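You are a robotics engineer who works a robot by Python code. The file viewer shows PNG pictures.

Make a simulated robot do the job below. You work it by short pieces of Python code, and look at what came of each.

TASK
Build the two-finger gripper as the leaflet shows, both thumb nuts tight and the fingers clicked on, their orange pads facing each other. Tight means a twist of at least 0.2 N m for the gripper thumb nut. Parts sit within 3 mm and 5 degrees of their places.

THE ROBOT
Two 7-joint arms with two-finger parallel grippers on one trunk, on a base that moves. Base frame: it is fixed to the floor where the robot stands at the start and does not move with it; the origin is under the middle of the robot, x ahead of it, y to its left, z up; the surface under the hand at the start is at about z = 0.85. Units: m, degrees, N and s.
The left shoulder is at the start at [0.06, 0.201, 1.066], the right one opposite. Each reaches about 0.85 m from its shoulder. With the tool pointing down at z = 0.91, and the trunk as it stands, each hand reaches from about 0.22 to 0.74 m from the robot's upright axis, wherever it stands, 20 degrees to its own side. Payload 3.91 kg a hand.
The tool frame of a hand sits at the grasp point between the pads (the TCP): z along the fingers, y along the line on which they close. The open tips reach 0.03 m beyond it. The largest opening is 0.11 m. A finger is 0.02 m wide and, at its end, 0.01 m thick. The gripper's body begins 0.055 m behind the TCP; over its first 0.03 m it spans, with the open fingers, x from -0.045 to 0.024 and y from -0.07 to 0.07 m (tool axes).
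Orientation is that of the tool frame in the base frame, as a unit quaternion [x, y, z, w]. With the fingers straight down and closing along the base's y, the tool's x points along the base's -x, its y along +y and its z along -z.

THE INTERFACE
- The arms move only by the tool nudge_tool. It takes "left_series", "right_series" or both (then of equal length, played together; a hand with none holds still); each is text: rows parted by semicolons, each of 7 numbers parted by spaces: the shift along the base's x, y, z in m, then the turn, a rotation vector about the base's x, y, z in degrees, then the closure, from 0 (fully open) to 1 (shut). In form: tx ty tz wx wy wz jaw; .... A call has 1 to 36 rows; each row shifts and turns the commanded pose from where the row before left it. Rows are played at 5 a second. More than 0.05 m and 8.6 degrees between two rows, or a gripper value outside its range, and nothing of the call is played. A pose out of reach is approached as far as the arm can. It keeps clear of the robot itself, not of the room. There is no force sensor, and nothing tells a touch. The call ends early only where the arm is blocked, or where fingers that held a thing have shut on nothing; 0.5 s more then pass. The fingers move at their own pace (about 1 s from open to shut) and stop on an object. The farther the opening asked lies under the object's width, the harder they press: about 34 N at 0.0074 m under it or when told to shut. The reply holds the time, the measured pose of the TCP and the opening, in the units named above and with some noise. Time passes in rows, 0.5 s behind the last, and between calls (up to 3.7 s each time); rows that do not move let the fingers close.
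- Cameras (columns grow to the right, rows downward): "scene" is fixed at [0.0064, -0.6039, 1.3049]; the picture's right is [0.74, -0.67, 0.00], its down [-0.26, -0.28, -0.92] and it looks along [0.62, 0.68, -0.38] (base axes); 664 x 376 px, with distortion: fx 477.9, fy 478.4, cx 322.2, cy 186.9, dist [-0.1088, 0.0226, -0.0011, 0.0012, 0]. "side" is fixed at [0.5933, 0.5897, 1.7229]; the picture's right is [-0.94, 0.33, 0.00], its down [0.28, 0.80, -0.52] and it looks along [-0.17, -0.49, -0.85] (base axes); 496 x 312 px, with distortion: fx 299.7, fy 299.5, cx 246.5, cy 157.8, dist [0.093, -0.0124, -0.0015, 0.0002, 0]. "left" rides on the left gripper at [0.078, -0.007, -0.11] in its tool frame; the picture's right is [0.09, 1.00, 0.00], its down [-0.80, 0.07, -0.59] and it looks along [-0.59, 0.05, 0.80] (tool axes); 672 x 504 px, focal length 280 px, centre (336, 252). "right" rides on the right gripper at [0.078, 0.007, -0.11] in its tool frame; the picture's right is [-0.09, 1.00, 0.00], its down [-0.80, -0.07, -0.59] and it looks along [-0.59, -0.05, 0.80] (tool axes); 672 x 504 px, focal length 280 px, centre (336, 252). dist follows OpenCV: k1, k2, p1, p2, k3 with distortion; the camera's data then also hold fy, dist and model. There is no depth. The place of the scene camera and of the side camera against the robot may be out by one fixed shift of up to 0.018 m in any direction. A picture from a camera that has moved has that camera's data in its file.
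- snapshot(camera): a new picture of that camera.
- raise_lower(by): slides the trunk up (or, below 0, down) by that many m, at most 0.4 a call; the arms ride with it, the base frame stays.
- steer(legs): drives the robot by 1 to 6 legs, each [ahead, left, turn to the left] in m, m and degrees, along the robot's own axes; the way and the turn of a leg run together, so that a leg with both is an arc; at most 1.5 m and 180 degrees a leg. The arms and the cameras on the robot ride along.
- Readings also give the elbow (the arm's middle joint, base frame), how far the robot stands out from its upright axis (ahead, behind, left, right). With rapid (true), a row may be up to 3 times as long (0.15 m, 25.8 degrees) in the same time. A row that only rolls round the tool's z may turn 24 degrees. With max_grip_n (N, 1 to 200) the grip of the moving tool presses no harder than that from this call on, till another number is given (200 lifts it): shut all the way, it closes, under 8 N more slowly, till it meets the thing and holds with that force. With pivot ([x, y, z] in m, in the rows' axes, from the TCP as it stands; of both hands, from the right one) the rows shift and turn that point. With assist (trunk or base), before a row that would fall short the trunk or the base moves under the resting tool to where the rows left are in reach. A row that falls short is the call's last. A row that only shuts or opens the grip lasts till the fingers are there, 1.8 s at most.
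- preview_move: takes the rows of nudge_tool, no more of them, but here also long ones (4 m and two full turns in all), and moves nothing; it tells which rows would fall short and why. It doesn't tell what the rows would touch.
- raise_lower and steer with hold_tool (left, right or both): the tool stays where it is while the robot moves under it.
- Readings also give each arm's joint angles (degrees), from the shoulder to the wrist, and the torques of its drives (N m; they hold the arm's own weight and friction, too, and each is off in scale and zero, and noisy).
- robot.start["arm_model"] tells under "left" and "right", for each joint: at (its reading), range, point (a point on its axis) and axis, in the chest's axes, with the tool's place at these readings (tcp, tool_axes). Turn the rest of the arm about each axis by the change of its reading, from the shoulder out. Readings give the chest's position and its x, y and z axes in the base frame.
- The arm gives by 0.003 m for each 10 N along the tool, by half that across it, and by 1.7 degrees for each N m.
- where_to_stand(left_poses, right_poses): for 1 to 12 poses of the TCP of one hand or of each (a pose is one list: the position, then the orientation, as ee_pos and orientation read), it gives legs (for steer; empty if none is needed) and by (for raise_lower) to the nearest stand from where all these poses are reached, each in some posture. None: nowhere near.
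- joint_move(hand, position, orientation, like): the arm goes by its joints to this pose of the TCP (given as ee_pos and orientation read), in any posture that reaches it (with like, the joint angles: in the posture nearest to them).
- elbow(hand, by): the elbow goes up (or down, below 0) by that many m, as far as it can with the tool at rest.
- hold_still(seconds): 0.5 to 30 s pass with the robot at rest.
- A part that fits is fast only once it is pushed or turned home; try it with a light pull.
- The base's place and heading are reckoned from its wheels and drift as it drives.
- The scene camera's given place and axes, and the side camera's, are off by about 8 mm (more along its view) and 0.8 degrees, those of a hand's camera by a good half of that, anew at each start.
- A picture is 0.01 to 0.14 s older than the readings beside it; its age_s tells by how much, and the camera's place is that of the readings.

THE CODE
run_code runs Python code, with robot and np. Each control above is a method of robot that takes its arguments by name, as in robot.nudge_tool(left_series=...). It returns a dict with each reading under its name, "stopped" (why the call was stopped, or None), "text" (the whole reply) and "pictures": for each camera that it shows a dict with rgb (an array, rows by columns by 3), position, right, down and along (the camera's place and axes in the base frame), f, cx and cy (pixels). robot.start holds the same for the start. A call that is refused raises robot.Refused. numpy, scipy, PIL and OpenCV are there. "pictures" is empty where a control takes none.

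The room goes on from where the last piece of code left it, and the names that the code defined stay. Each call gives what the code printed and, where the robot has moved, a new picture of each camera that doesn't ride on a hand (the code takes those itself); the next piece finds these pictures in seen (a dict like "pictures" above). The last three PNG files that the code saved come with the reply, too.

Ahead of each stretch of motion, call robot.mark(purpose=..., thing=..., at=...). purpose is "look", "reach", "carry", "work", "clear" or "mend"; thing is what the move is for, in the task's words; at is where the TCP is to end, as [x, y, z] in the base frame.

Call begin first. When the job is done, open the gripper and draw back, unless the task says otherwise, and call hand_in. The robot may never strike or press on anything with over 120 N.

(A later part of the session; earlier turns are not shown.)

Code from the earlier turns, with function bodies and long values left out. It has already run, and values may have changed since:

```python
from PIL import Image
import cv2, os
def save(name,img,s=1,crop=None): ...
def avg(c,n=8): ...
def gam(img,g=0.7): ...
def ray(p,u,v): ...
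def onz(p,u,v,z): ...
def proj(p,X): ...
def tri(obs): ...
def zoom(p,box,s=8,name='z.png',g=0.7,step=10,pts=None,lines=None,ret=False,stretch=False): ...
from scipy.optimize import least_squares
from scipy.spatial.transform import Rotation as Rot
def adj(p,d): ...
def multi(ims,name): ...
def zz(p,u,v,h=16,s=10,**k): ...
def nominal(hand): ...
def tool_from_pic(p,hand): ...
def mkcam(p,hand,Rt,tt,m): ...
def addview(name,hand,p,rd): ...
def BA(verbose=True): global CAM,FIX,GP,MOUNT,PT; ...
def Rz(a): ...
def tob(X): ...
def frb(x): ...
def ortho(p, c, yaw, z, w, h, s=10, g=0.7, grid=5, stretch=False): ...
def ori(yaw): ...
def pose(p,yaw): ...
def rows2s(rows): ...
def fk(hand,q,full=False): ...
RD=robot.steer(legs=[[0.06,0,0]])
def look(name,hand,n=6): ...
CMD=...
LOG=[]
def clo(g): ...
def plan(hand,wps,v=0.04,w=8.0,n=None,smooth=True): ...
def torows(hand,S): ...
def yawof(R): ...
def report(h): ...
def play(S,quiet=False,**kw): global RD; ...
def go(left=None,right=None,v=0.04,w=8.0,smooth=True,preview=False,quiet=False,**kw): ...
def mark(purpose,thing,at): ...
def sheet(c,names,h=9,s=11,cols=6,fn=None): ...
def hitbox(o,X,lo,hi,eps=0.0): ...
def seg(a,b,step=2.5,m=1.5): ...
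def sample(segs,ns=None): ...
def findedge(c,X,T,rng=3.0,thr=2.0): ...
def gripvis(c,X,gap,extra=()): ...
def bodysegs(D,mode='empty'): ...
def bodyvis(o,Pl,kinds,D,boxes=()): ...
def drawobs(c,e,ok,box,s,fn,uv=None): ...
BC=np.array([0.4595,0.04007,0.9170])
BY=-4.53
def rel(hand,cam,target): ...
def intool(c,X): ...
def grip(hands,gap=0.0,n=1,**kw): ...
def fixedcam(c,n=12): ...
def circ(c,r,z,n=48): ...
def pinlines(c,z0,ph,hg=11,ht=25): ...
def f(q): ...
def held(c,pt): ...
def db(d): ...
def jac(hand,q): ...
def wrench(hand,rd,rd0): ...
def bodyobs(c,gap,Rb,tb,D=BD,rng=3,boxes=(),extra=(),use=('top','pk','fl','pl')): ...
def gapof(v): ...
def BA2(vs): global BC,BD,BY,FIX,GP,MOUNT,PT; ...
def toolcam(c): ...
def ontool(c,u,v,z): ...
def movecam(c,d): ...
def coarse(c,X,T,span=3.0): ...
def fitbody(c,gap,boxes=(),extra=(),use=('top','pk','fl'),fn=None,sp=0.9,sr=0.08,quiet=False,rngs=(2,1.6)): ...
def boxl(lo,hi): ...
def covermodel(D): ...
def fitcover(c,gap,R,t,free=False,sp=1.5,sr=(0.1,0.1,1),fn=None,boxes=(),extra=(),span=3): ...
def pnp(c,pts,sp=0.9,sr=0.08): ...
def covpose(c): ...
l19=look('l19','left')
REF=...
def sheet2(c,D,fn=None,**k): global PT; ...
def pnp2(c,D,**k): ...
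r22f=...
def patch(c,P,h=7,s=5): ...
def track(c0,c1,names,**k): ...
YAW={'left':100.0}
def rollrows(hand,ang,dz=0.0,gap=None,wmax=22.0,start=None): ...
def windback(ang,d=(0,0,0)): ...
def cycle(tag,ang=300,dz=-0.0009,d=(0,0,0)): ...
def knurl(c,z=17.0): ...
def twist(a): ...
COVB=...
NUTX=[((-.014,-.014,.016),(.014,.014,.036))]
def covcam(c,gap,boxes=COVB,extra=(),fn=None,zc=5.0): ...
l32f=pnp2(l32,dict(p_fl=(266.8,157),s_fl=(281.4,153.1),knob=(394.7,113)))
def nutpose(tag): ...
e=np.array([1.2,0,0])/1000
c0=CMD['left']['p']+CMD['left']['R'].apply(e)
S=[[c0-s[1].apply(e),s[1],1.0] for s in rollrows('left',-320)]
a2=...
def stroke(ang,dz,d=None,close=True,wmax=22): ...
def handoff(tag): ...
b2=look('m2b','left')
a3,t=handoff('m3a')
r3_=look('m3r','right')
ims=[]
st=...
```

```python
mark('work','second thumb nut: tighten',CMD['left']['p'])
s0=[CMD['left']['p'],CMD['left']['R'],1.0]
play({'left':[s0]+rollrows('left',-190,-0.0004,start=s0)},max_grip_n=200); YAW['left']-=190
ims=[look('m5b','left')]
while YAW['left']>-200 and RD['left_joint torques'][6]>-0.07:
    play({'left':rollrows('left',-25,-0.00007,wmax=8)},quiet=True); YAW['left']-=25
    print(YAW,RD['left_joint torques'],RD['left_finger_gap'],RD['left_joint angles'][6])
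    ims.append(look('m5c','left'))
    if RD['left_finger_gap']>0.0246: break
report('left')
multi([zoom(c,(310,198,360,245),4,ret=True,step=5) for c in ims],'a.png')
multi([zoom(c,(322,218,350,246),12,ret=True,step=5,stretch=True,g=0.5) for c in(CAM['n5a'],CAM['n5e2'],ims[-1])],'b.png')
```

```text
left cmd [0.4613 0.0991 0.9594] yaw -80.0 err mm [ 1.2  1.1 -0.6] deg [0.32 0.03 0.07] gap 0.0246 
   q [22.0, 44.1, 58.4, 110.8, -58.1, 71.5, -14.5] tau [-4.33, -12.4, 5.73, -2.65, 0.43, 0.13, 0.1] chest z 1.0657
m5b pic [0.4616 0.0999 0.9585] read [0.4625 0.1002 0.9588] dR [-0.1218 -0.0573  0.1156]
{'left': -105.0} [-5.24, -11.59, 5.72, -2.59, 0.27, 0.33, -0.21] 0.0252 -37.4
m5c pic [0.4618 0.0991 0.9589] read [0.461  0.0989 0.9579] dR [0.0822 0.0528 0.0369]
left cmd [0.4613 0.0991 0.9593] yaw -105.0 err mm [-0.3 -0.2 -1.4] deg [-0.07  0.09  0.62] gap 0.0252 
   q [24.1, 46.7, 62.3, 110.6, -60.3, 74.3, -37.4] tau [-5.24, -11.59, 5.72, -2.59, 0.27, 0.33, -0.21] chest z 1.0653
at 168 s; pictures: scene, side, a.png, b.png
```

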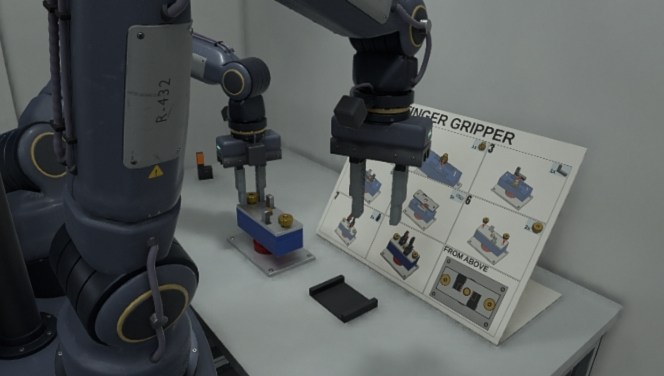

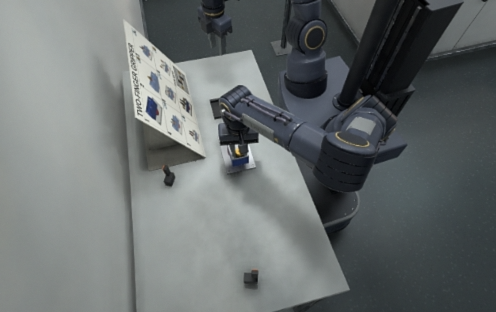

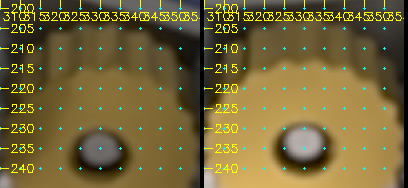

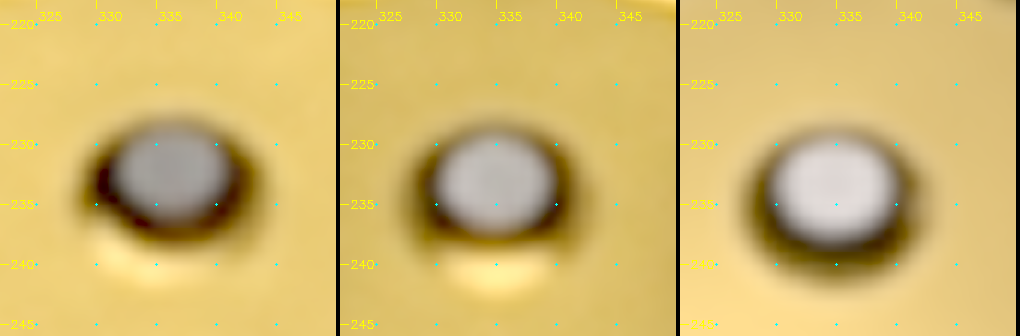

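```python
ims=[]
for k,a in enumerate((-16,-3,-3,-3)):
    t=twist(a); ims.append(knurl(look('m5e%d'%k,'left')))
    if t<-0.3: break
multi(ims,'a.png'); print(YAW)
```

```text
[-3.75, -12.19, 5.69, -3.42, 0.02, 0.41, 0.01] 0.024 [-0.06  0.1   0.08] -52.6
m5e0 pic [0.463  0.099  0.9578] read [0.4615 0.0974 0.9591] dR [ 0.012  -0.1466  0.0404]
[-4.89, -11.0, 5.37, -2.14, 0.17, 0.19, -0.16] 0.0241 [-0.05  0.1   0.62] -55.0
m5e1 pic [0.4616 0.1    0.9591] read [0.4617 0.0978 0.9591] dR [0.0286 0.0257 0.0994]
[-3.72, -11.31, 5.05, -1.78, 0.09, 0.64, -0.33] 0.0241 [-0.1  -0.05  0.75] -57.8
m5e2 pic [0.4628 0.0992 0.9589] read [0.4617 0.0978 0.9591] dR [-0.1445  0.0275  0.0406]
{'left': -127.0}
at 171 s; pictures: scene, side, a.png
```

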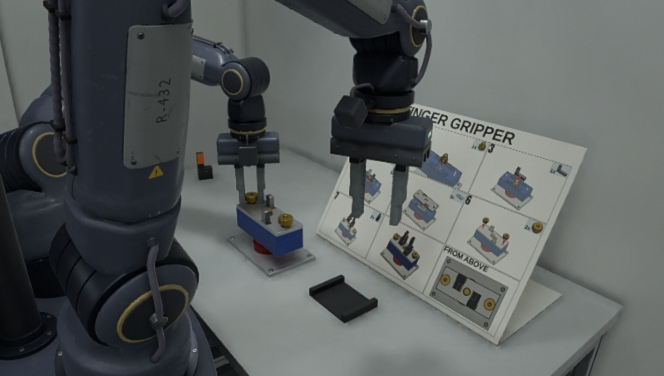

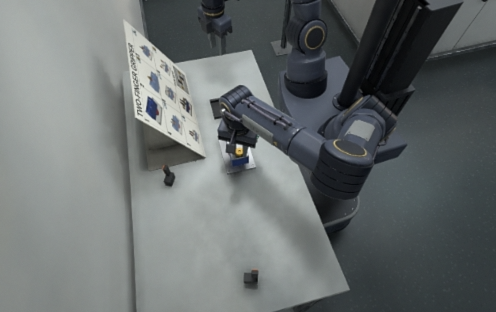

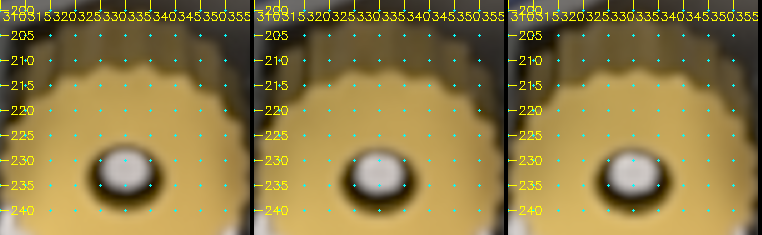

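```python
s40=fixedcam('scene'); d40=fixedcam('side')
FD=dict(x0=-27.7,x1=7.6,w=11,h=28,bx=-11.7,by=1.2,H=62)
def fboxes(D): return [((D['x0'],-D['w'],0),(D['x1'],D['w'],D['h'])),((D['x0'],-D['w']+2,D['h']),(D['bx'],D['by'],D['H'])),((D['x0']+0.5,-D['w'],D['h']+5),(D['bx']-0.5,-D['w']+2,D['H']-1))]
def corners(lo,hi): return np.array([(x,y,z) for x in(lo[0],hi[0]) for y in(lo[1],hi[1]) for z in(lo[2],hi[2])],float)
def flines(R,t,D=None): return [l@R.T/1000+t for b in fboxes(D or FD) for l in boxl(*b)]
def fshow(c,R,t,size=330,lines=True,g=0.5):
    uv=proj(c,np.vstack(flines(R,t))); m=(uv.min(0)+uv.max(0))/2; h=(uv.max(0)-uv.min(0)).max()*0.65
    return cv2.resize(zoom(c,(m[0]-h,m[1]-h,m[0]+h,m[1]+h),size/(2*h),ret=True,step=0,g=g,lines=flines(R,t) if lines else None),(size,size))
def sil(c,R,t,D,box):
    x0,y0,x1,y1=box; U,V=np.meshgrid(np.arange(x0,x1),np.arange(y0,y1)); best=np.full(U.shape,1e9)
    for b in fboxes(D):
        uv=proj(c,corners(*b)@R.T/1000+t); hl=uv[cv2.convexHull(uv.astype(np.float32),returnPoints=False).ravel()]; cen=hl.mean(0); d=np.full(U.shape,-1e9)
        for a,bb in zip(hl,np.roll(hl,-1,0)):
            n=np.array([bb[1]-a[1],a[0]-bb[0]]); n/=np.linalg.norm(n)+1e-12; n*=np.sign(n@(a-cen)); d=np.maximum(d,(U-a[0])*n[0]+(V-a[1])*n[1])
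        best=np.minimum(best,d)
    return 1/(1+np.exp(np.clip(best/0.45,-30,30)))
def alpha(c,box):
    x0,y0,x1,y1=box; b=c['f32'][y0:y1,x0:x1,2]; bg=np.percentile(b,70); fg=np.percentile(b,8); return np.clip((bg*0.9-b)/(bg*0.9-fg*1.3),0,1)
ZT=0.8485
vA=[(CAM['scene'],(190,146,218,186)),(CAM['side'],(238,263,264,289))]
vB=[(CAM['side'],(157,171,181,192)),(CAM['r1'],(386,224,425,274))]
def fres(x):
    D=dict(FD,h=x[6],H=x[7]); r=[]
    for vs,q in((vA,x[:3]),(vB,x[3:6])):
        for c,box in vs: r.append((sil(c,Rz(q[2]),np.array([q[0]/1000,q[1]/1000,ZT]),D,box)-alpha(c,box)).ravel())
    return np.concatenate(r)
s_=least_squares(fres,[560,446,-20,698,87,62,28,62],diff_step=1e-4,loss='soft_l1',f_scale=0.3); print(s_.x)
FD.update(h=s_.x[6],H=s_.x[7]); FA=s_.x[:3].copy(); FB=s_.x[3:6].copy()
fp=lambda q:(Rz(q[2]),np.array([q[0]/1000,q[1]/1000,ZT]))
Image.fromarray(np.vstack([np.hstack([fshow(CAM[v],*fp(FA)) for v in('scene','side','left','l1')]),np.hstack([fshow(CAM[v],*fp(FB)) for v in('r1','side','right','l2')]),np.hstack([fshow(CAM[v],*fp(q)) for v,q in(('l30',FA),('l8',FB),('l16',FB),('l1',FB))])])).save('a.png')
```

```text
[559.2578 443.7983 -22.4354 700.3667  85.6232  58.3184  27.4597  68.4727]
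at 171 s; pictures: a.png
```

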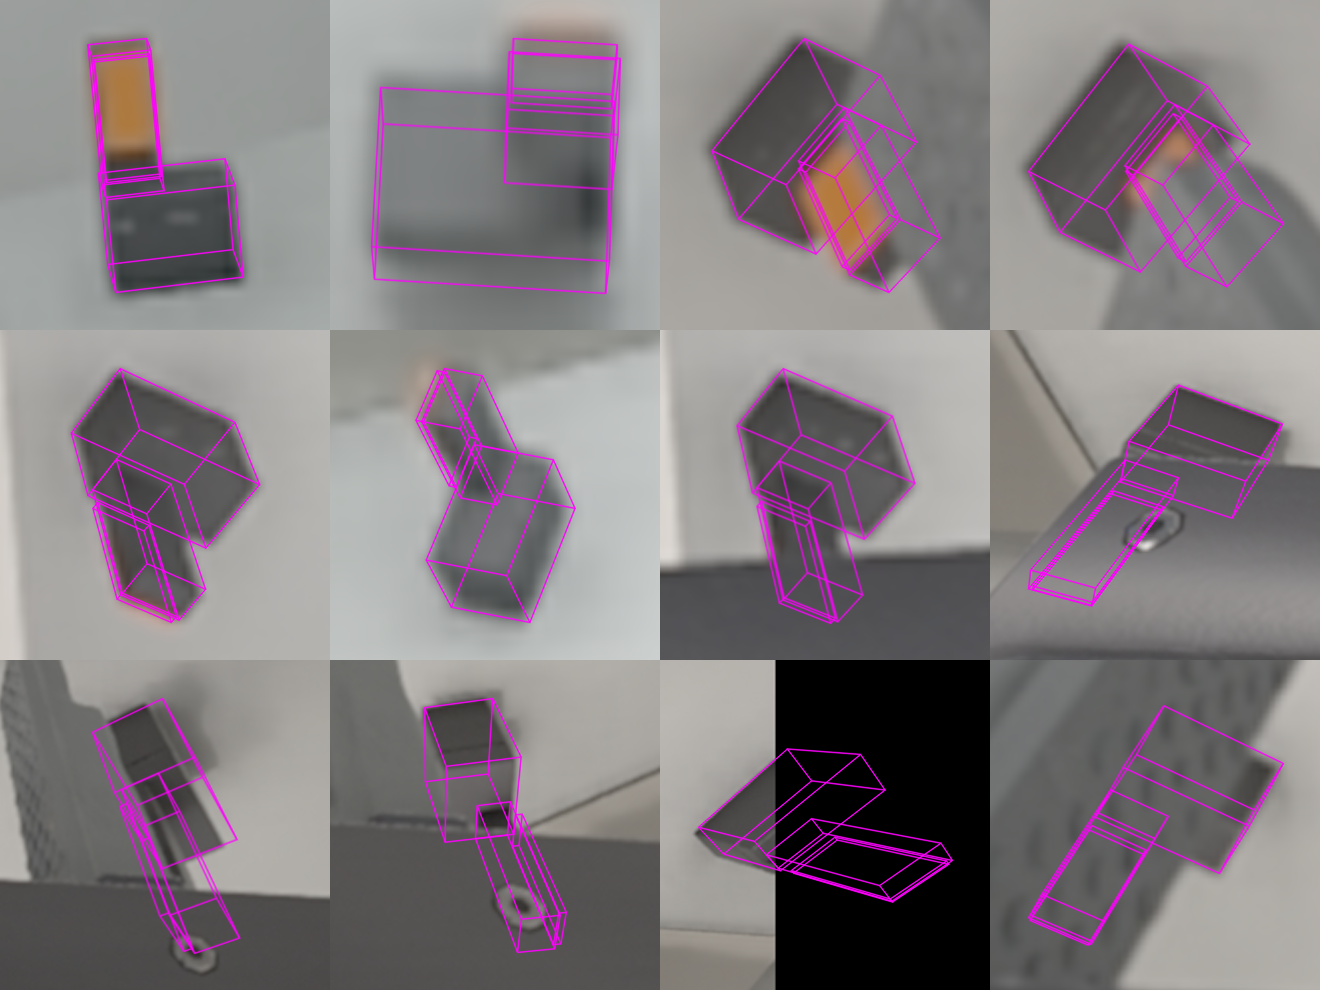

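```python
mark('clear','second thumb nut',CMD['left']['p']+[0,0,0.04])
play({'left':[[CMD['left']['p'],Rot.from_euler('z',1,degrees=True)*CMD['left']['R'],clo(0.033)]]*3},quiet=True)
p=CMD['left']['p']; a=np.array([FA[0]/1000+0.001,FA[1]/1000,0])
mark('reach','first finger',(FA[0]/1000,FA[1]/1000,0.8895))
go(left=[(p+[0,0,0.04],-120,0.034),((0.545,0.40,1.0),-35,0.04),(a+[0,0,0.965],FA[2],0.04),(a+[0,0,0.915],FA[2],0.04)])
l41=look('l41','left'); r41=look('r41','right'); s41=fixedcam('scene')
zoom(l41,(250,130,420,300),6,'a.png',step=0,lines=flines(*fp(FA)),g=.5)
zoom(l41,(250,130,420,300),6,'b.png',step=10,g=.5)
multi([zoom(s41,(225,185,320,265),7,ret=True,step=0),zoom(r41,(480,205,630,310),5,ret=True,step=10)],'c.png')
```

```text
left cmd [0.5603 0.4438 0.915 ] yaw -22.4 err mm [ 0.9 -3.2 -0.1] deg [-0.09  0.13  0.06] gap 0.0393 
   q [52.9, 45.9, 48.0, 78.0, -55.4, 71.3, -18.1] tau [-4.19, -17.11, 5.26, -3.41, 0.06, -0.08, 0.07] chest z 1.0653
l41 pic [0.5621 0.4423 0.9151] read [0.5612 0.4406 0.9149] dR [-0.0873 -0.069   0.0825]
r41 pic [ 0.4179 -0.2518  1.0717] read [ 0.4196 -0.2516  1.0717] dR [-0.1785  0.0041 -0.0042]
at 177 s; pictures: scene, side, a.png, b.png, c.png
```

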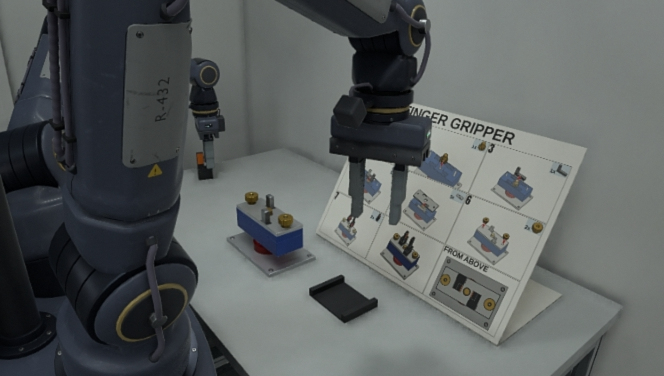

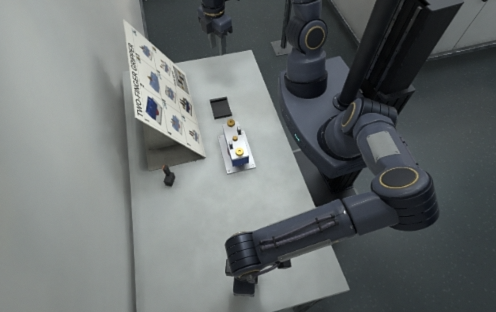

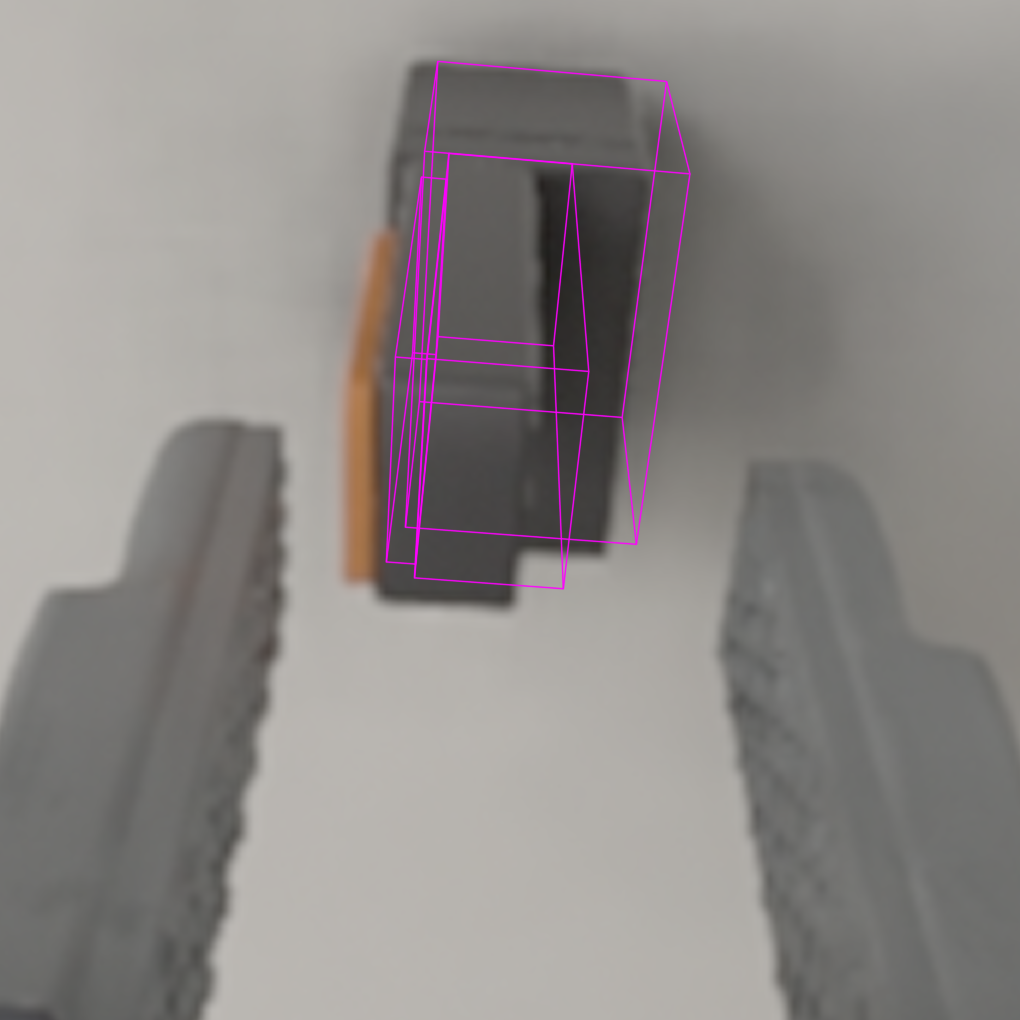

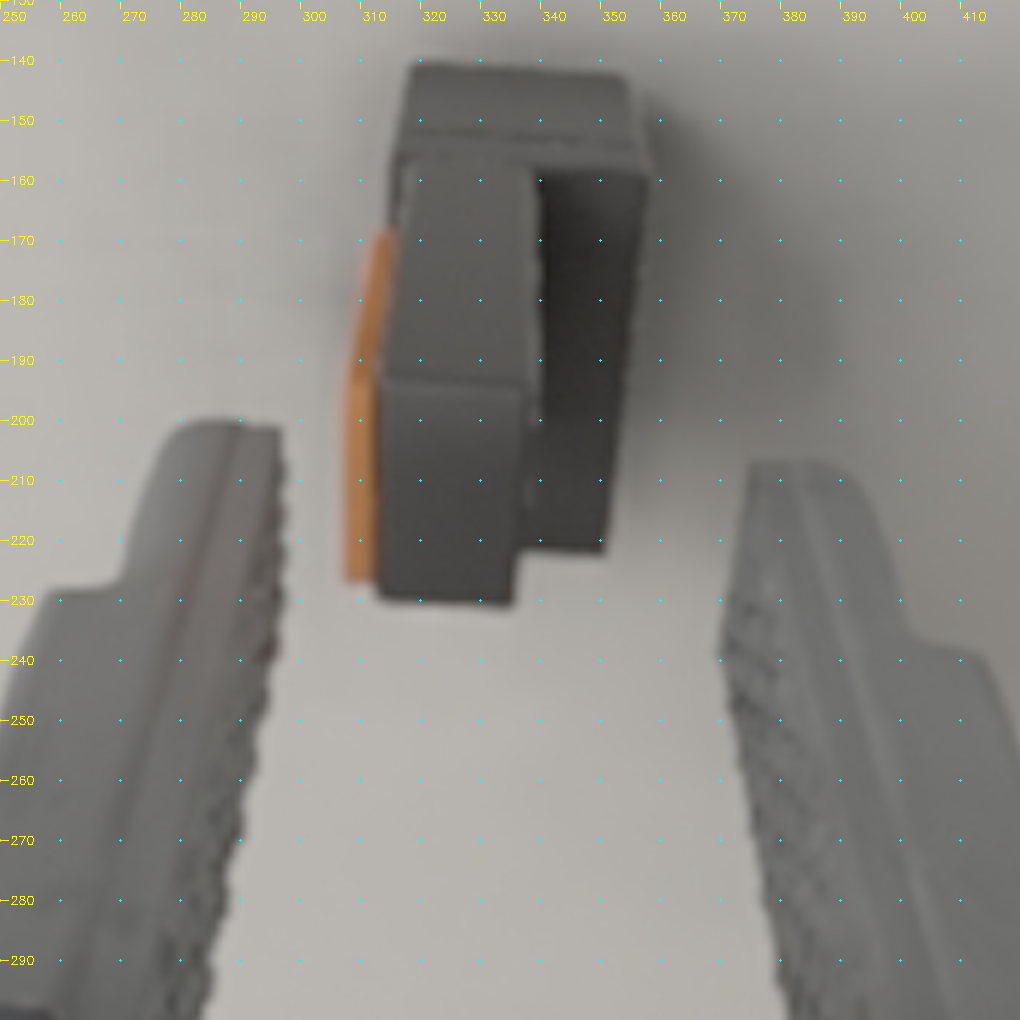

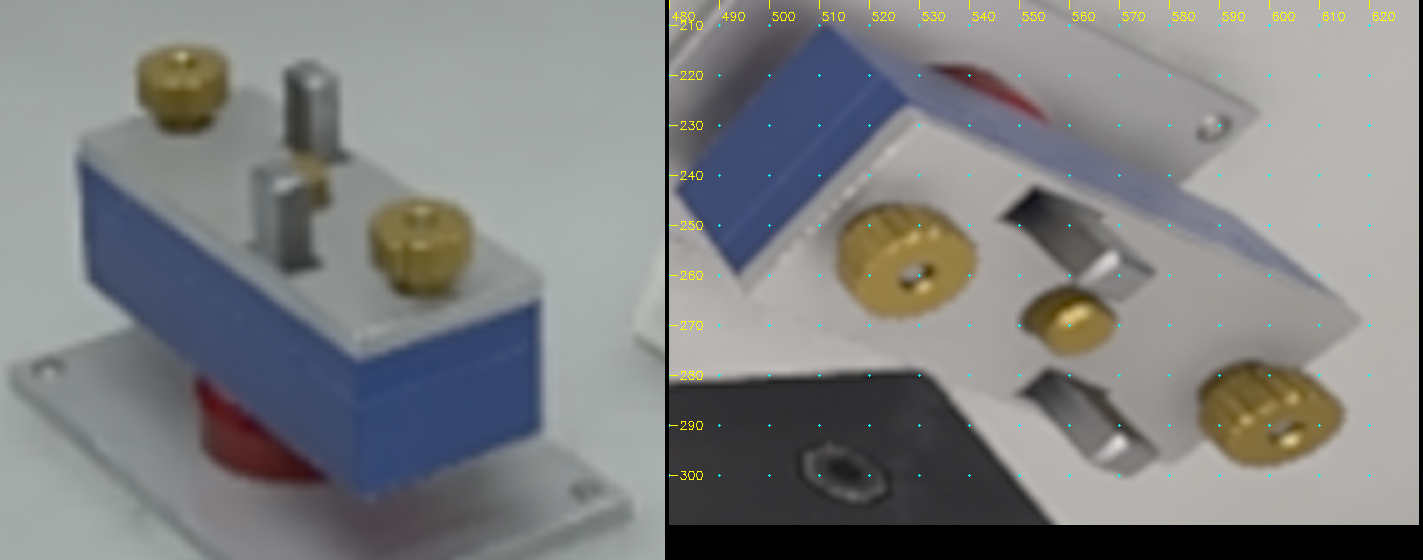

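```python
r41f=track(r22f,r41,['p_fr','p_nr','s_fr','s_nr','s_nl','t_fr'])
for y,uv in((-58.75,(529.4,260.1)),(58.75,(603,292))):
    zz_=np.arange(15,30,.1); print('nut top z',zz_[np.linalg.norm(proj(r41f,frb([(0,y,z) for z in zz_]))-uv,axis=1).argmin()])
def fpts(D):
    x0,x1,w,h,bx,b0,by,H=[D[k] for k in('x0','x1','w','h','bx','b0','by','H')]
    return dict(bnl=(x0,-w,0),bnr=(x0,w,0),tnl=(x0,-w,h),tnr=(x0,w,h),tfr=(x1,w,h),tfl=(x1,-w,h),bfr=(x1,w,0),bfl=(x1,-w,0),knl=(x0,b0,H),knr=(x0,by,H),kfl=(bx,b0,H),kfr=(bx,by,H))
FD.update(b0=-9,x0=-27.35,bx=-11.35,x1=7.85)
ob=dict(bnl=(318.3,140.1),bnr=(354.3,142.3),tnl=(314.8,156.5),tnr=(358.6,158.8),tfr=(350.9,222.7),knl=(312.5,193.3),knr=(337.7,194.5),kfl=(312.3,230),kfr=(335.8,231.4))
def f(x):
    D=dict(FD,x1=x[3],w=x[4],h=x[5],b0=x[6],by=x[7],H=x[8],x0=-19.35-x[9],bx=-19.35+x[9]); Pp=fpts(D)
    r=[(proj(l41,Rz(x[2])@np.array(Pp[k])/1000+[x[0]/1000,x[1]/1000,ZT])-uv)/0.4 for k,uv in ob.items()]
    return np.r_[np.ravel(r),(x[3]-7.85)/0.4,(x[5]-27.5)/1,(x[8]-68.5)/1.5,(x[9]-8)/0.3]
s_=least_squares(f,[*FA,7.85,11,27.5,-9,1,68.5,8]); print(s_.x,np.round(s_.fun,1)); x=s_.x
FD.update(x1=x[3],w=x[4],h=x[5],b0=x[6],by=x[7],H=x[8],x0=-19.35-x[9],bx=-19.35+x[9]); FA=x[:3].copy()
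m5f=track(l32f,CAM['m5a'],['p_fl','s_fl','knob','slotA','slotB'])
l19c=covcam(l19,0.055,boxes=COVB[:3]+[((-4,55,0),(4,63,17)),((-4,-63,0),(4,-55,17))])
Image.fromarray(np.vstack([ortho(c,BC,BY,BC[2]+0.027,40,28,9,g=.8) for c in(m5f,l19c)])).save('a.png')
```

```text
pnp d [ 0.24 -0.1  -0.2  -0.03 -0.01  0.  ] res [-0.3 -0.1 -0.3  0.3  0.1 -0.2  0.2 -0.  -0.1 -0.1  0.3  0.1]
nut top z 23.699999999999967
nut top z 24.899999999999963
[558.0127 441.6025 -21.0207   8.4585  10.5311  29.2998  -8.7782   0.5652
  71.4422   8.0068] [-0.4  0.4  1.2  0.6  0.4 -0.1 -1.8  0.6  0.9 -0.9  0.2 -0.7  0.7 -0.1
 -0.2  0.4 -0.8 -0.1  1.5  1.8  2.   0. ]
pnp d [ 0.69 -1.52 -0.45 -0.01 -0.01  0.  ] res [ 0.1 -0.  -0.1 -0.1  0.2  0.1 -0.1 -0.  -0.2 -0.1]
cover n 68 d [-1.51 -2.3   1.11 -0.   -0.    0.07] med px 0.27
  tcp [ 0.23 -1.14 31.75] yaw -90.16
at 177 s; pictures: a.png
```

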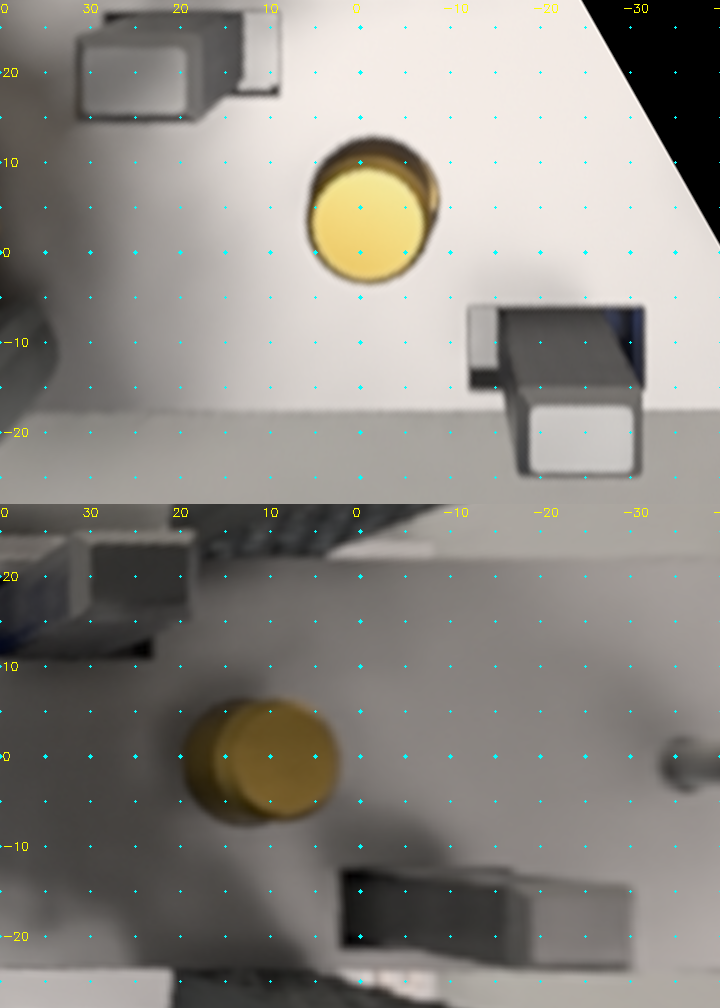

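```python
yl=yawof(Rot.from_matrix(l41['Rt']))
go(left=[(rel('left',l41,(FA[0]/1000,FA[1]/1000,0.8895)),-22.44+FA[2]-yl,0.032)],v=0.008)
l42=look('l42','left')
zoom(l42,(260,140,410,290),6,'a.png',step=0,lines=flines(*fp(FA)),g=.5)
```

```text
left cmd [0.5566 0.444  0.8895] yaw -21.1 err mm [ 1.6 -1.4  0.3] deg [-0.11  0.02 -0.07] gap 0.033 
   q [53.8, 47.7, 47.4, 79.5, -57.5, 68.6, -15.9] tau [-4.09, -16.58, 5.29, -3.25, 0.01, -0.08, 0.05] chest z 1.0642
l42 pic [0.5585 0.4451 0.889 ] read [0.5582 0.4426 0.8898] dR [ 0.1741 -0.2111  0.1295]
at 178 s; pictures: scene, side, a.png
```

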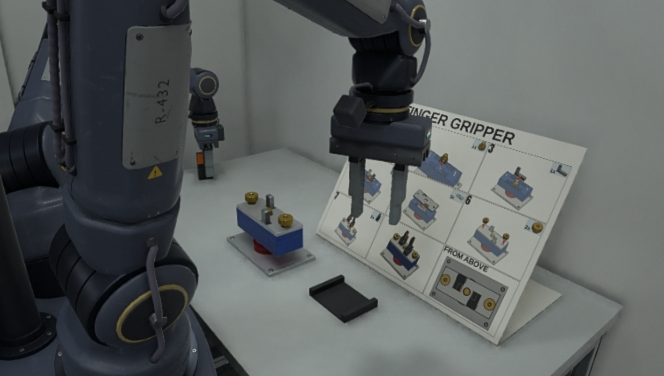

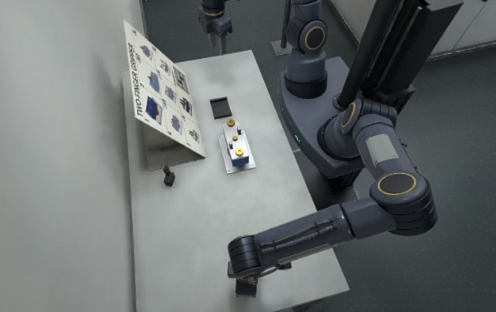

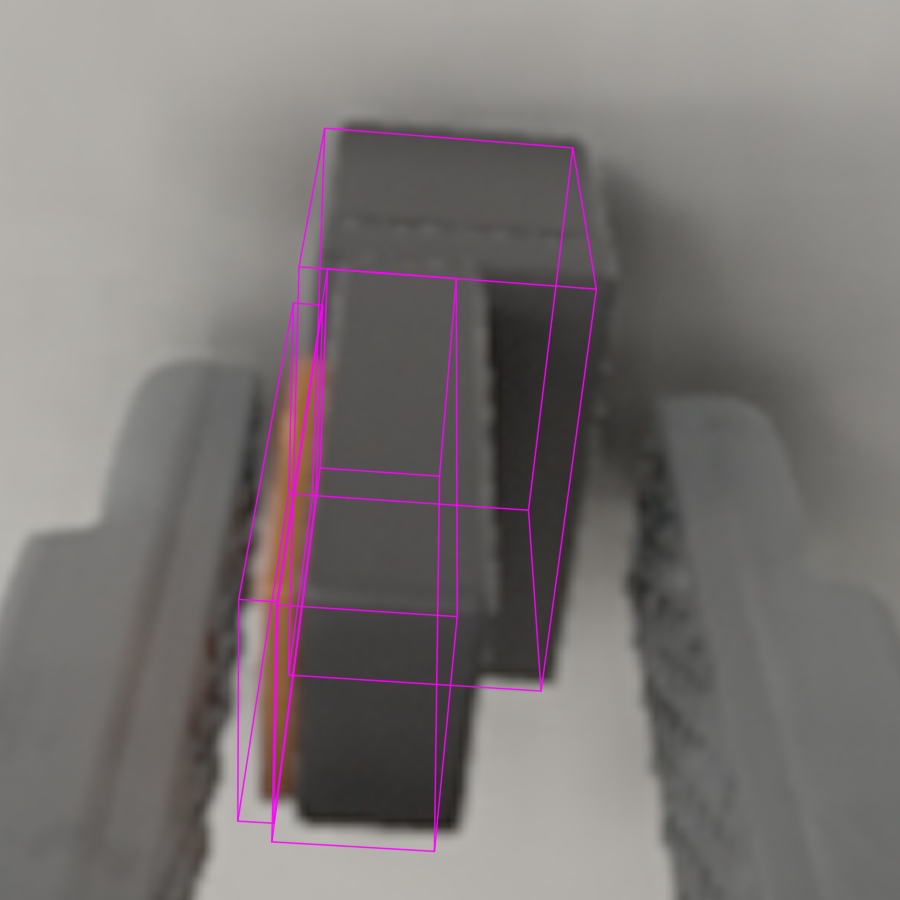

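```python
grip(['left'],0.0)
l43=look('l43','left')
if 0.018<RD['left_finger_gap']<0.024:
    p=CMD['left']['p']; tF=frb((19.6,24.6,28+41+4.5))+[-0.0012,0.0012,0]
    mark('carry','first finger onto the far post',frb((19.6,24.6,48)))
    go(left=[(p+[0,0,0.06],None,None),((0.52,0.25,1.01),-12,None),(tF+[0,0.003,0.02],BY,None),(tF,BY,None)])
    l44=look('l44','left'); r44=look('r44','right'); s44=fixedcam('scene')
    zoom(l44,(130,20,560,330),3,'a.png',step=0)
    multi([zoom(l43,(295,150,375,290),6,ret=True,g=.45),zoom(l44,(295,150,375,290),6,ret=True,g=.45)],'b.png')
    multi([zoom(r44,(520,250,650,360),6,ret=True,g=.5),zoom(s44,(245,150,300,220),10,ret=True,g=.5)],'c.png')
```

```text
left cmd [0.5566 0.444  0.8895] yaw -21.1 err mm [ 1.8 -1.5  0.2] deg [-0.11  0.02 -0.07] gap 0.0215 
   q [53.7, 47.8, 47.3, 79.4, -57.5, 68.7, -15.9] tau [-4.43, -16.69, 5.44, -3.53, 0.08, 0.0, 0.04] chest z 1.0642
l43 pic [0.5587 0.4449 0.889 ] read [0.5584 0.4425 0.8897] dR [ 0.1549 -0.1448  0.1297]
left cmd [0.4791 0.0642 0.9911] yaw -4.5 err mm [ 0.3 -0.4 -0.2] deg [ 0.    0.11 -0.16] gap 0.0215 
   q [10.1, 40.8, 50.1, 102.9, -49.5, 72.0, 56.9] tau [-4.29, -12.62, 4.89, -4.16, 0.06, -0.03, 0.01] chest z 1.0657
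l44 pic [0.4795 0.0648 0.991 ] read [0.4794 0.0638 0.9909] dR [-0.0095 -0.0342  0.1089]
r44 pic [ 0.4188 -0.2513  1.0707] read [ 0.4181 -0.2525  1.0715] dR [ 0.0523 -0.0928  0.0444]
at 183 s; pictures: scene, side, a.png, b.png, c.png
```

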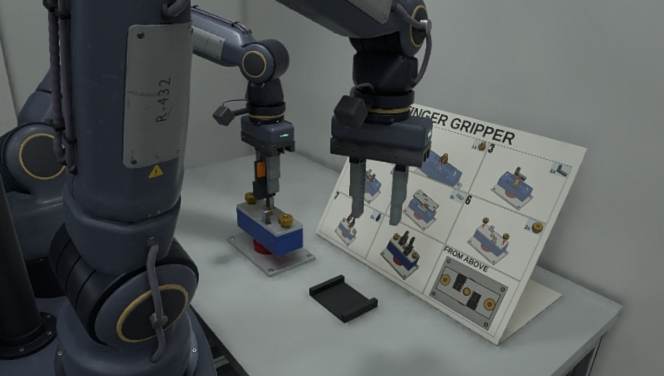

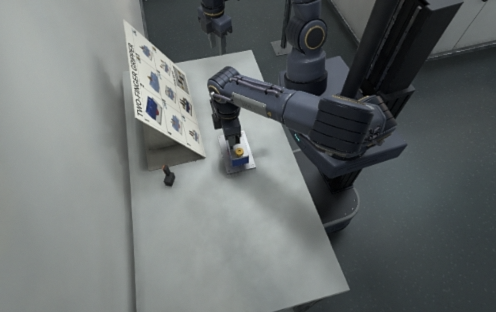

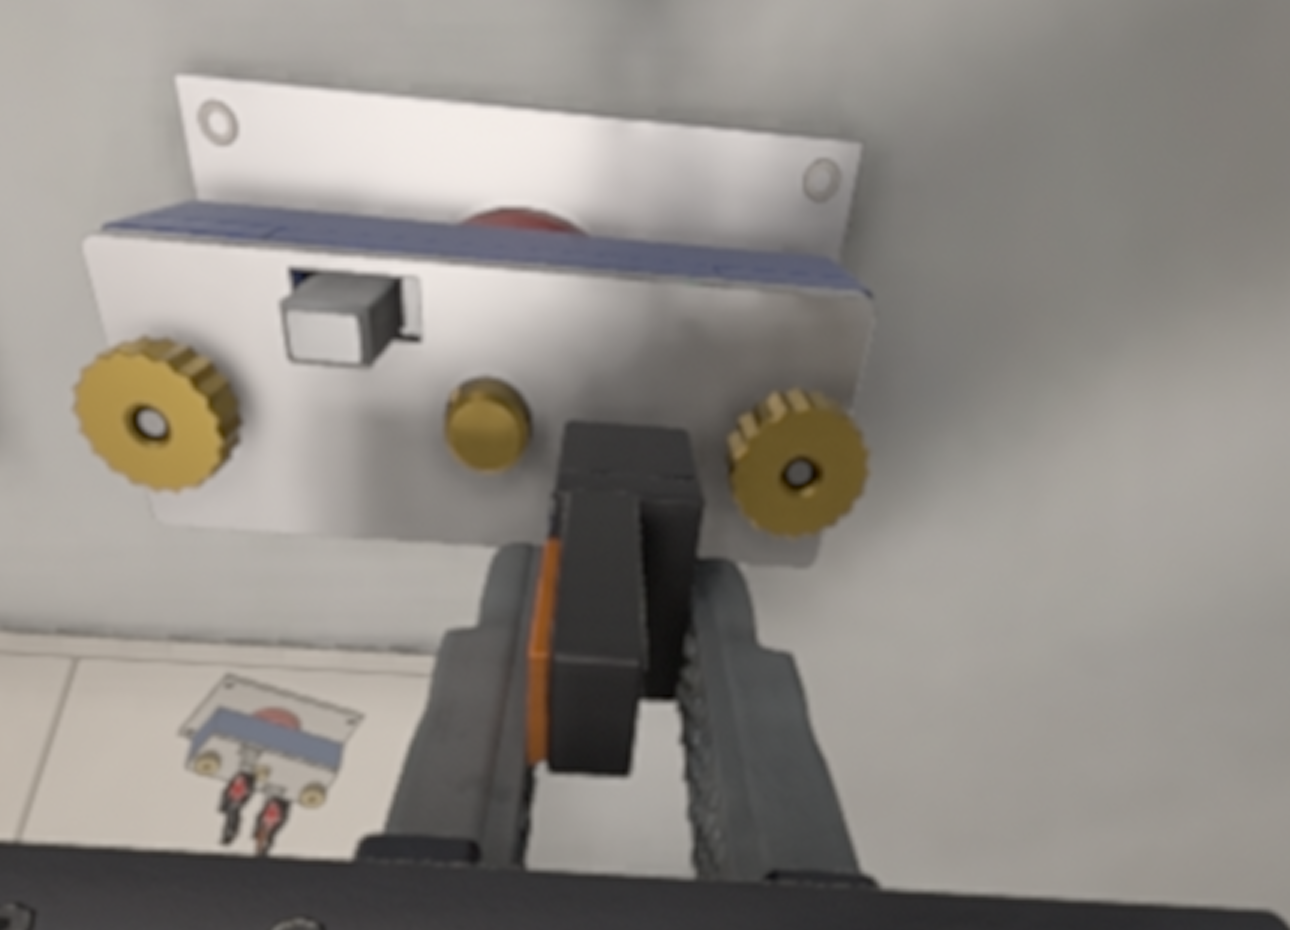

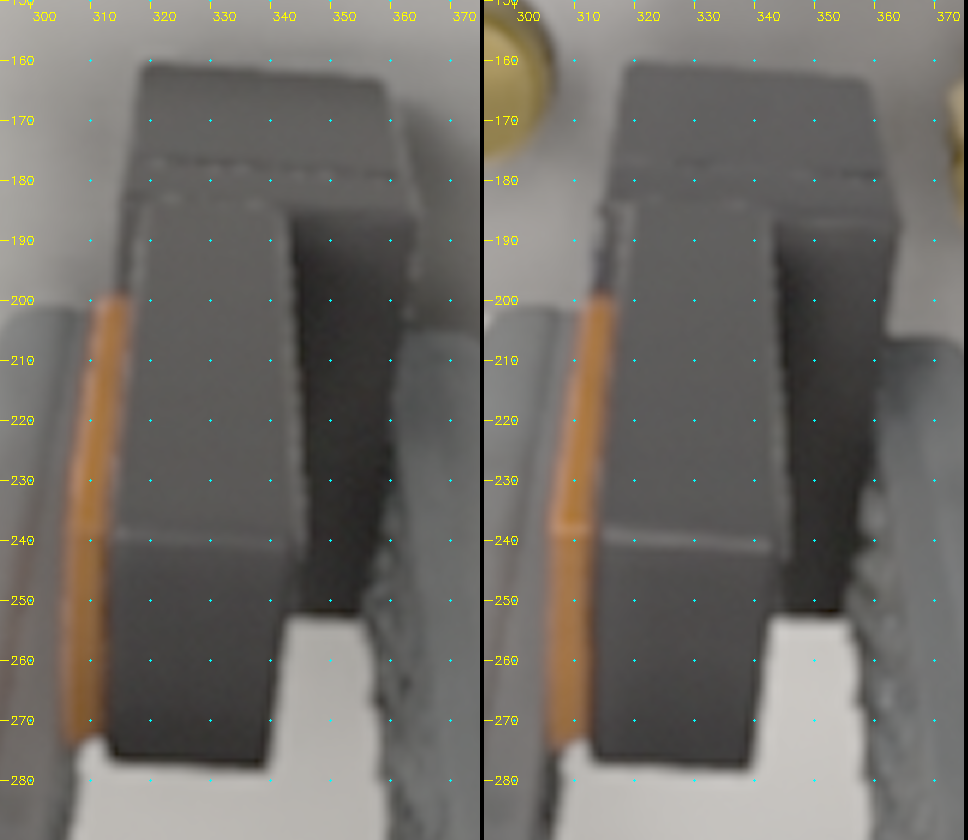

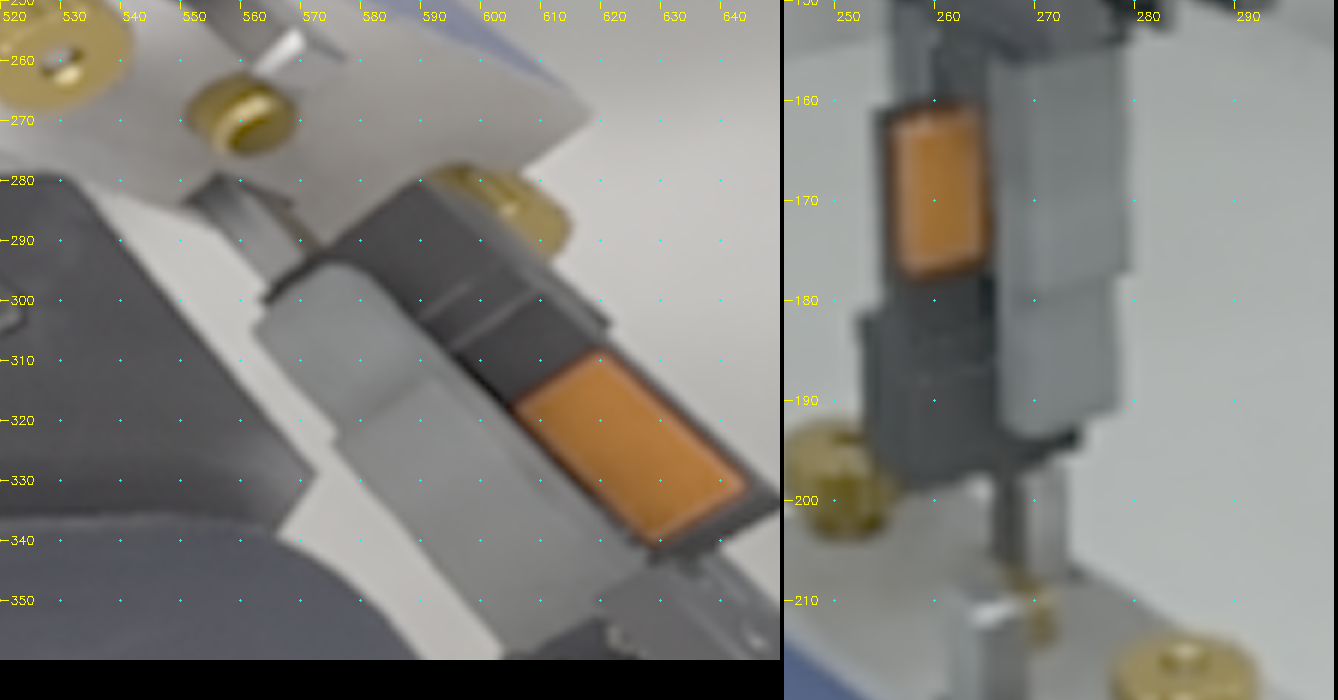

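```python
k3=lambda a,b:(130+a/3,20+b/3)
REF.update(stR=(0,-58.75,21.6),stL=(0,58.75,21.6))
l44f=pnp2(l44,dict(p_nr=k3(176,75),p_nl=k3(862,143),s_nr=k3(218,122),s_nl=k3(821,180),stR=k3(151,423.5),stL=k3(799.5,471.5)))
print(tob(l44f['tt']),'knob',tob(onz(l44f,*k3(486,434),BC[2]+.015)),'post B',tob(onz(l44f,*k3(324,337),BC[2]+.028)))
r44f=track(r22f,r44,['p_fr','p_nr','s_fr','s_nr','s_nl','t_fr'])
obL=dict(bnl=(318.5,160.2),bnr=(359,163),tnl=(314.5,183.5),tnr=(364.6,187),knl=(313,238.6),knr=(344.5,241.3),kfl=(312.8,277),kfr=(339.8,278.4),tfr=(356.5,253.2))
obR=dict(bnl=(588.2,280.5),bfl=(563.2,299.8),tnr=(622,303.8))
def mkD(x): return dict(FD,x1=x[0],w=x[1],h=x[2],b0=x[3],by=x[4],H=x[5],x0=-19.35-x[6],bx=-19.35+x[6])
def f(x):
    Pp=fpts(mkD(x[6:13])); R=Rot.from_rotvec(np.radians(x[3:6])).as_matrix(); r=[]
    for c,ob_ in((l44f,obL),(r44f,obR)): r+=[(proj(c,frb(R@np.array(Pp[k])+x[:3]))-uv)/0.4 for k,uv in ob_.items()]
    r+=[(proj(l41,Rz(x[15])@np.array(Pp[k])/1000+[x[13]/1000,x[14]/1000,ZT+x[16]/1000])-uv)/0.4 for k,uv in ob.items()]
    return np.r_[np.ravel(r),(x[6]-7.85)/0.4,(x[7]-10.7)/0.2,(x[12]-8)/0.3,x[3:5]/0.3,x[16]/0.8,(x[2]-(tob(l44f['tt'])[2]-40.7))/0.8]
s_=least_squares(f,[19.6,24.6,32,0,0,0,7.85,10.7,28,-9,1,70,8,*FA,0]); x=s_.x; print(np.round(x,2),np.round(s_.fun,1)); FD=mkD(x[6:13])
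FR=Rz(BY)@Rot.from_rotvec(np.radians(x[3:6])).as_matrix(); Ft=frb(x[:3]); FIN_T=intool(l44f,Ft); print(FIN_T)
Ls=flines(FR,Ft)[:6]+[frb(l) for l in boxl((14.75,17.6,5),(24.45,31.6,27))]
multi([zoom(r44f,(540,265,630,325),9,ret=True,g=.5,step=0,lines=Ls),zoom(s44,(248,178,283,216.6),14,ret=True,g=.5,step=0,lines=Ls)],'c.png')
```

```text
pnp d [-0.33  0.26 -1.13  0.02  0.05  0.  ] res [-0.6 -0.1  0.5 -0.4 -0.3  0.3  0.3  0.2  0.9 -0.4 -0.8  0.3]
[18.329  26.0587 72.209 ] knob [-0.3065  0.0267 15.    ] post B [-18.7816 -24.378   28.    ]
pnp d [ 0.51 -0.64 -0.34 -0.04 -0.02 -0.01] res [-0.3 -0.1 -0.3  0.2 -0.  -0.1  0.1 -0.  -0.  -0.1  0.3  0.2]
[ 18.03  26.44  30.69  -0.13   0.13   1.1    8.27  10.53  29.49  -8.68
   0.63  71.37   7.77 557.4  441.75 -21.1    1.19] [-0.5  1.7  1.3  0.8  1.2  0.8 -0.4 -0.9  0.6  0.8 -1.5 -2.2 -0.4  1.2
  1.3  0.7 -1.5  0.2  1.2 -3.4 -0.8 -1.3  1.8 -1.2 -0.9 -0.   1.4  0.3
 -0.3  0.  -1.4  0.9  1.  -0.9  0.1  0.1  1.1  0.7 -0.5 -0.5 -0.5 -0.9
  1.1 -0.9 -0.8 -0.4  0.4  1.5 -1. ]
[ 0.1887  0.3777 41.5161]
at 183 s; pictures: c.png
```

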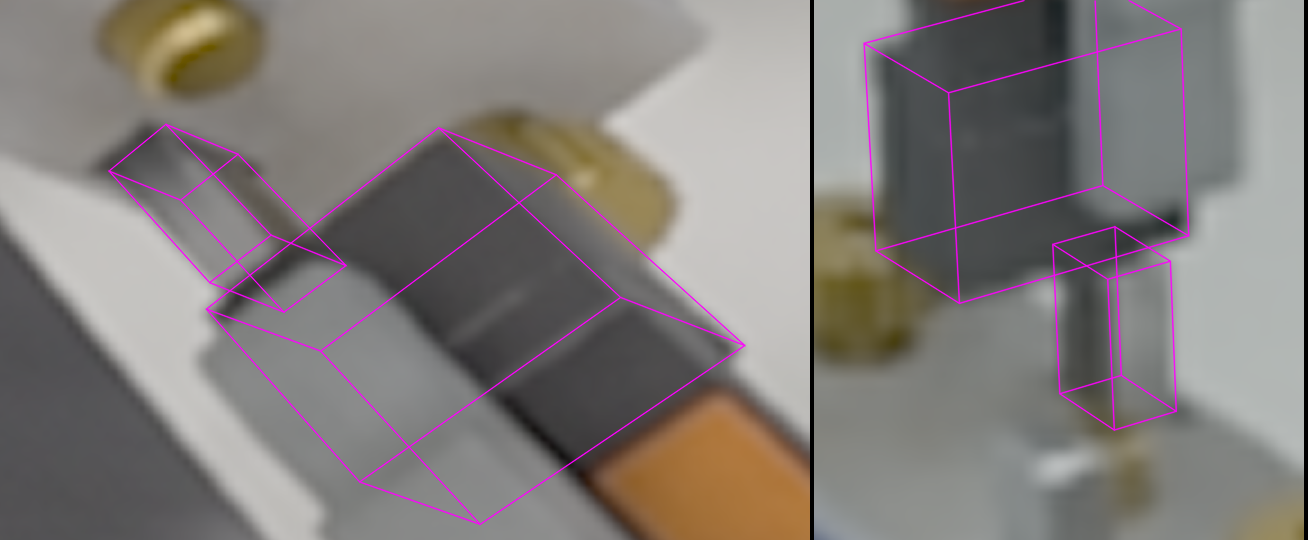

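```python
FIN_T=np.array([0.15,0.1,41.3]); ref=LOG[-1]['rd']
FN=['p_nr','p_nl','s_nr','s_nl','stR','stL']
def finpose(tag,base=None,names=None):
    c=look(tag,'left'); f=track(base or l44f,c,names or FN); q=held(f,FIN_T); print('socket',q); return f,q
go(left=[(CMD['left']['p']+db((1.4,-1.5,-1.5)),None,None)],v=0.0015)
f45,q=finpose('l45'); print('force',wrench('left',LOG[-1]['rd'],ref))
```

```text
left cmd [0.4804 0.0626 0.9896] yaw -4.5 err mm [ 0.1  0.4 -1. ] deg [ 0.    0.11 -0.16] gap 0.0215 
   q [9.7, 41.4, 49.8, 102.3, -49.7, 72.0, 56.9] tau [-4.84, -11.85, 4.83, -4.48, 0.11, 0.08, 0.0] chest z 1.0658
l45 pic [0.4816 0.0623 0.989 ] read [0.4805 0.063  0.9886] dR [ 0.0452 -0.034   0.0525]
pnp d [ 0.56  0.31 -0.22 -0.    0.01  0.01] res [ 0.  -0.1 -0.  -0.  -0.1  0.   0.  -0.   0.2  0.1 -0.1  0. ]
socket [20.7096 24.7359 29.6617]
force [-0.85  1.12  0.05 -0.27 -0.26  0.01]
at 184 s; pictures: scene, side
```

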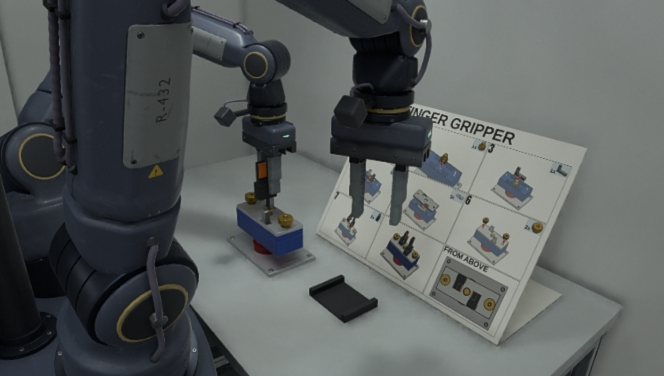

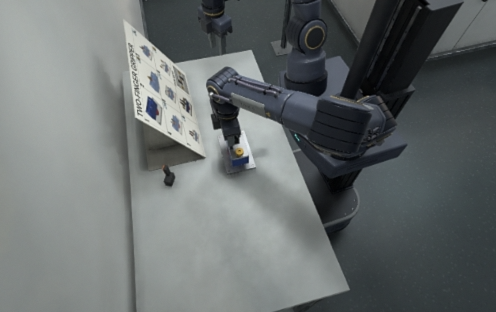

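```python
p=CMD['left']['p']
go(left=[(p+db((-0.7,-0.1,-0.6)),None,None),(p+db((-0.7,-0.1,-7)),None,None)],v=0.0015)
F=wrench('left',LOG[-1]['rd'],ref); print('force',F); f46,q=finpose('l46')
if F[2]<4:
    go(left=[(p+db((-0.7,-0.1,-20)),None,None)],v=0.0025)
    F=wrench('left',LOG[-1]['rd'],ref); print('force',F); f46,q=finpose('l47')
r46=look('r46','right'); s46=fixedcam('scene')
multi([zoom(f46,(265,140,405,290),4,ret=True,g=.45),zoom(r46,(525,250,625,340),5,ret=True,g=.5),zoom(s46,(248,178,283,226),10,ret=True,g=.5)],'c.png')
```

```text
left cmd [0.4797 0.0626 0.9826] yaw -4.5 err mm [ 0.3 -0.5 -0.2] deg [ 0.12  0.11 -0.16] gap 0.0215 
   q [9.6, 41.8, 49.2, 103.1, -50.3, 71.0, 57.6] tau [-4.72, -12.03, 4.91, -4.0, 0.05, -0.12, 0.08] chest z 1.0657
force [ 0.    1.35  1.13 -0.2   0.07 -0.07]
l46 pic [0.4797 0.062  0.9832] read [0.48   0.0621 0.9824] dR [-0.106  -0.0422  0.1558]
pnp d [ 0.14  0.23 -1.06  0.01  0.01  0.  ] res [-0.  -0.2 -0.1  0.   0.   0.1  0.1 -0.   0.2  0.1 -0.2 -0.1]
socket [19.1131 23.9962 22.8366]
left cmd [0.4797 0.0626 0.9696] yaw -4.5 err mm [ 1.  -1.6 -1. ] deg [ 0.12  0.11 -0.16] gap 0.0215 
   q [9.4, 43.1, 48.0, 103.7, -51.6, 69.4, 58.1] tau [-3.92, -12.39, 4.91, -4.14, -0.08, -0.12, 0.03] chest z 1.0658
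force [-0.31 -0.02  0.69  0.02  0.1  -0.02]
l47 pic [0.4805 0.0625 0.9698] read [0.4807 0.061  0.9686] dR [-0.078   0.0382  0.067 ]
pnp d [ 0.16  0.34 -0.92 -0.01  0.03  0.02] res [-0.  -0.3 -0.1 -0.1  0.   0.1  0.1  0.   0.2  0.2 -0.2 -0. ]
socket [19.8834 23.84    9.3674]
r46 pic [ 0.4188 -0.2513  1.0707] read [ 0.4181 -0.2526  1.0715] dR [ 0.0547 -0.099   0.0424]
at 187 s; pictures: scene, side, c.png
```

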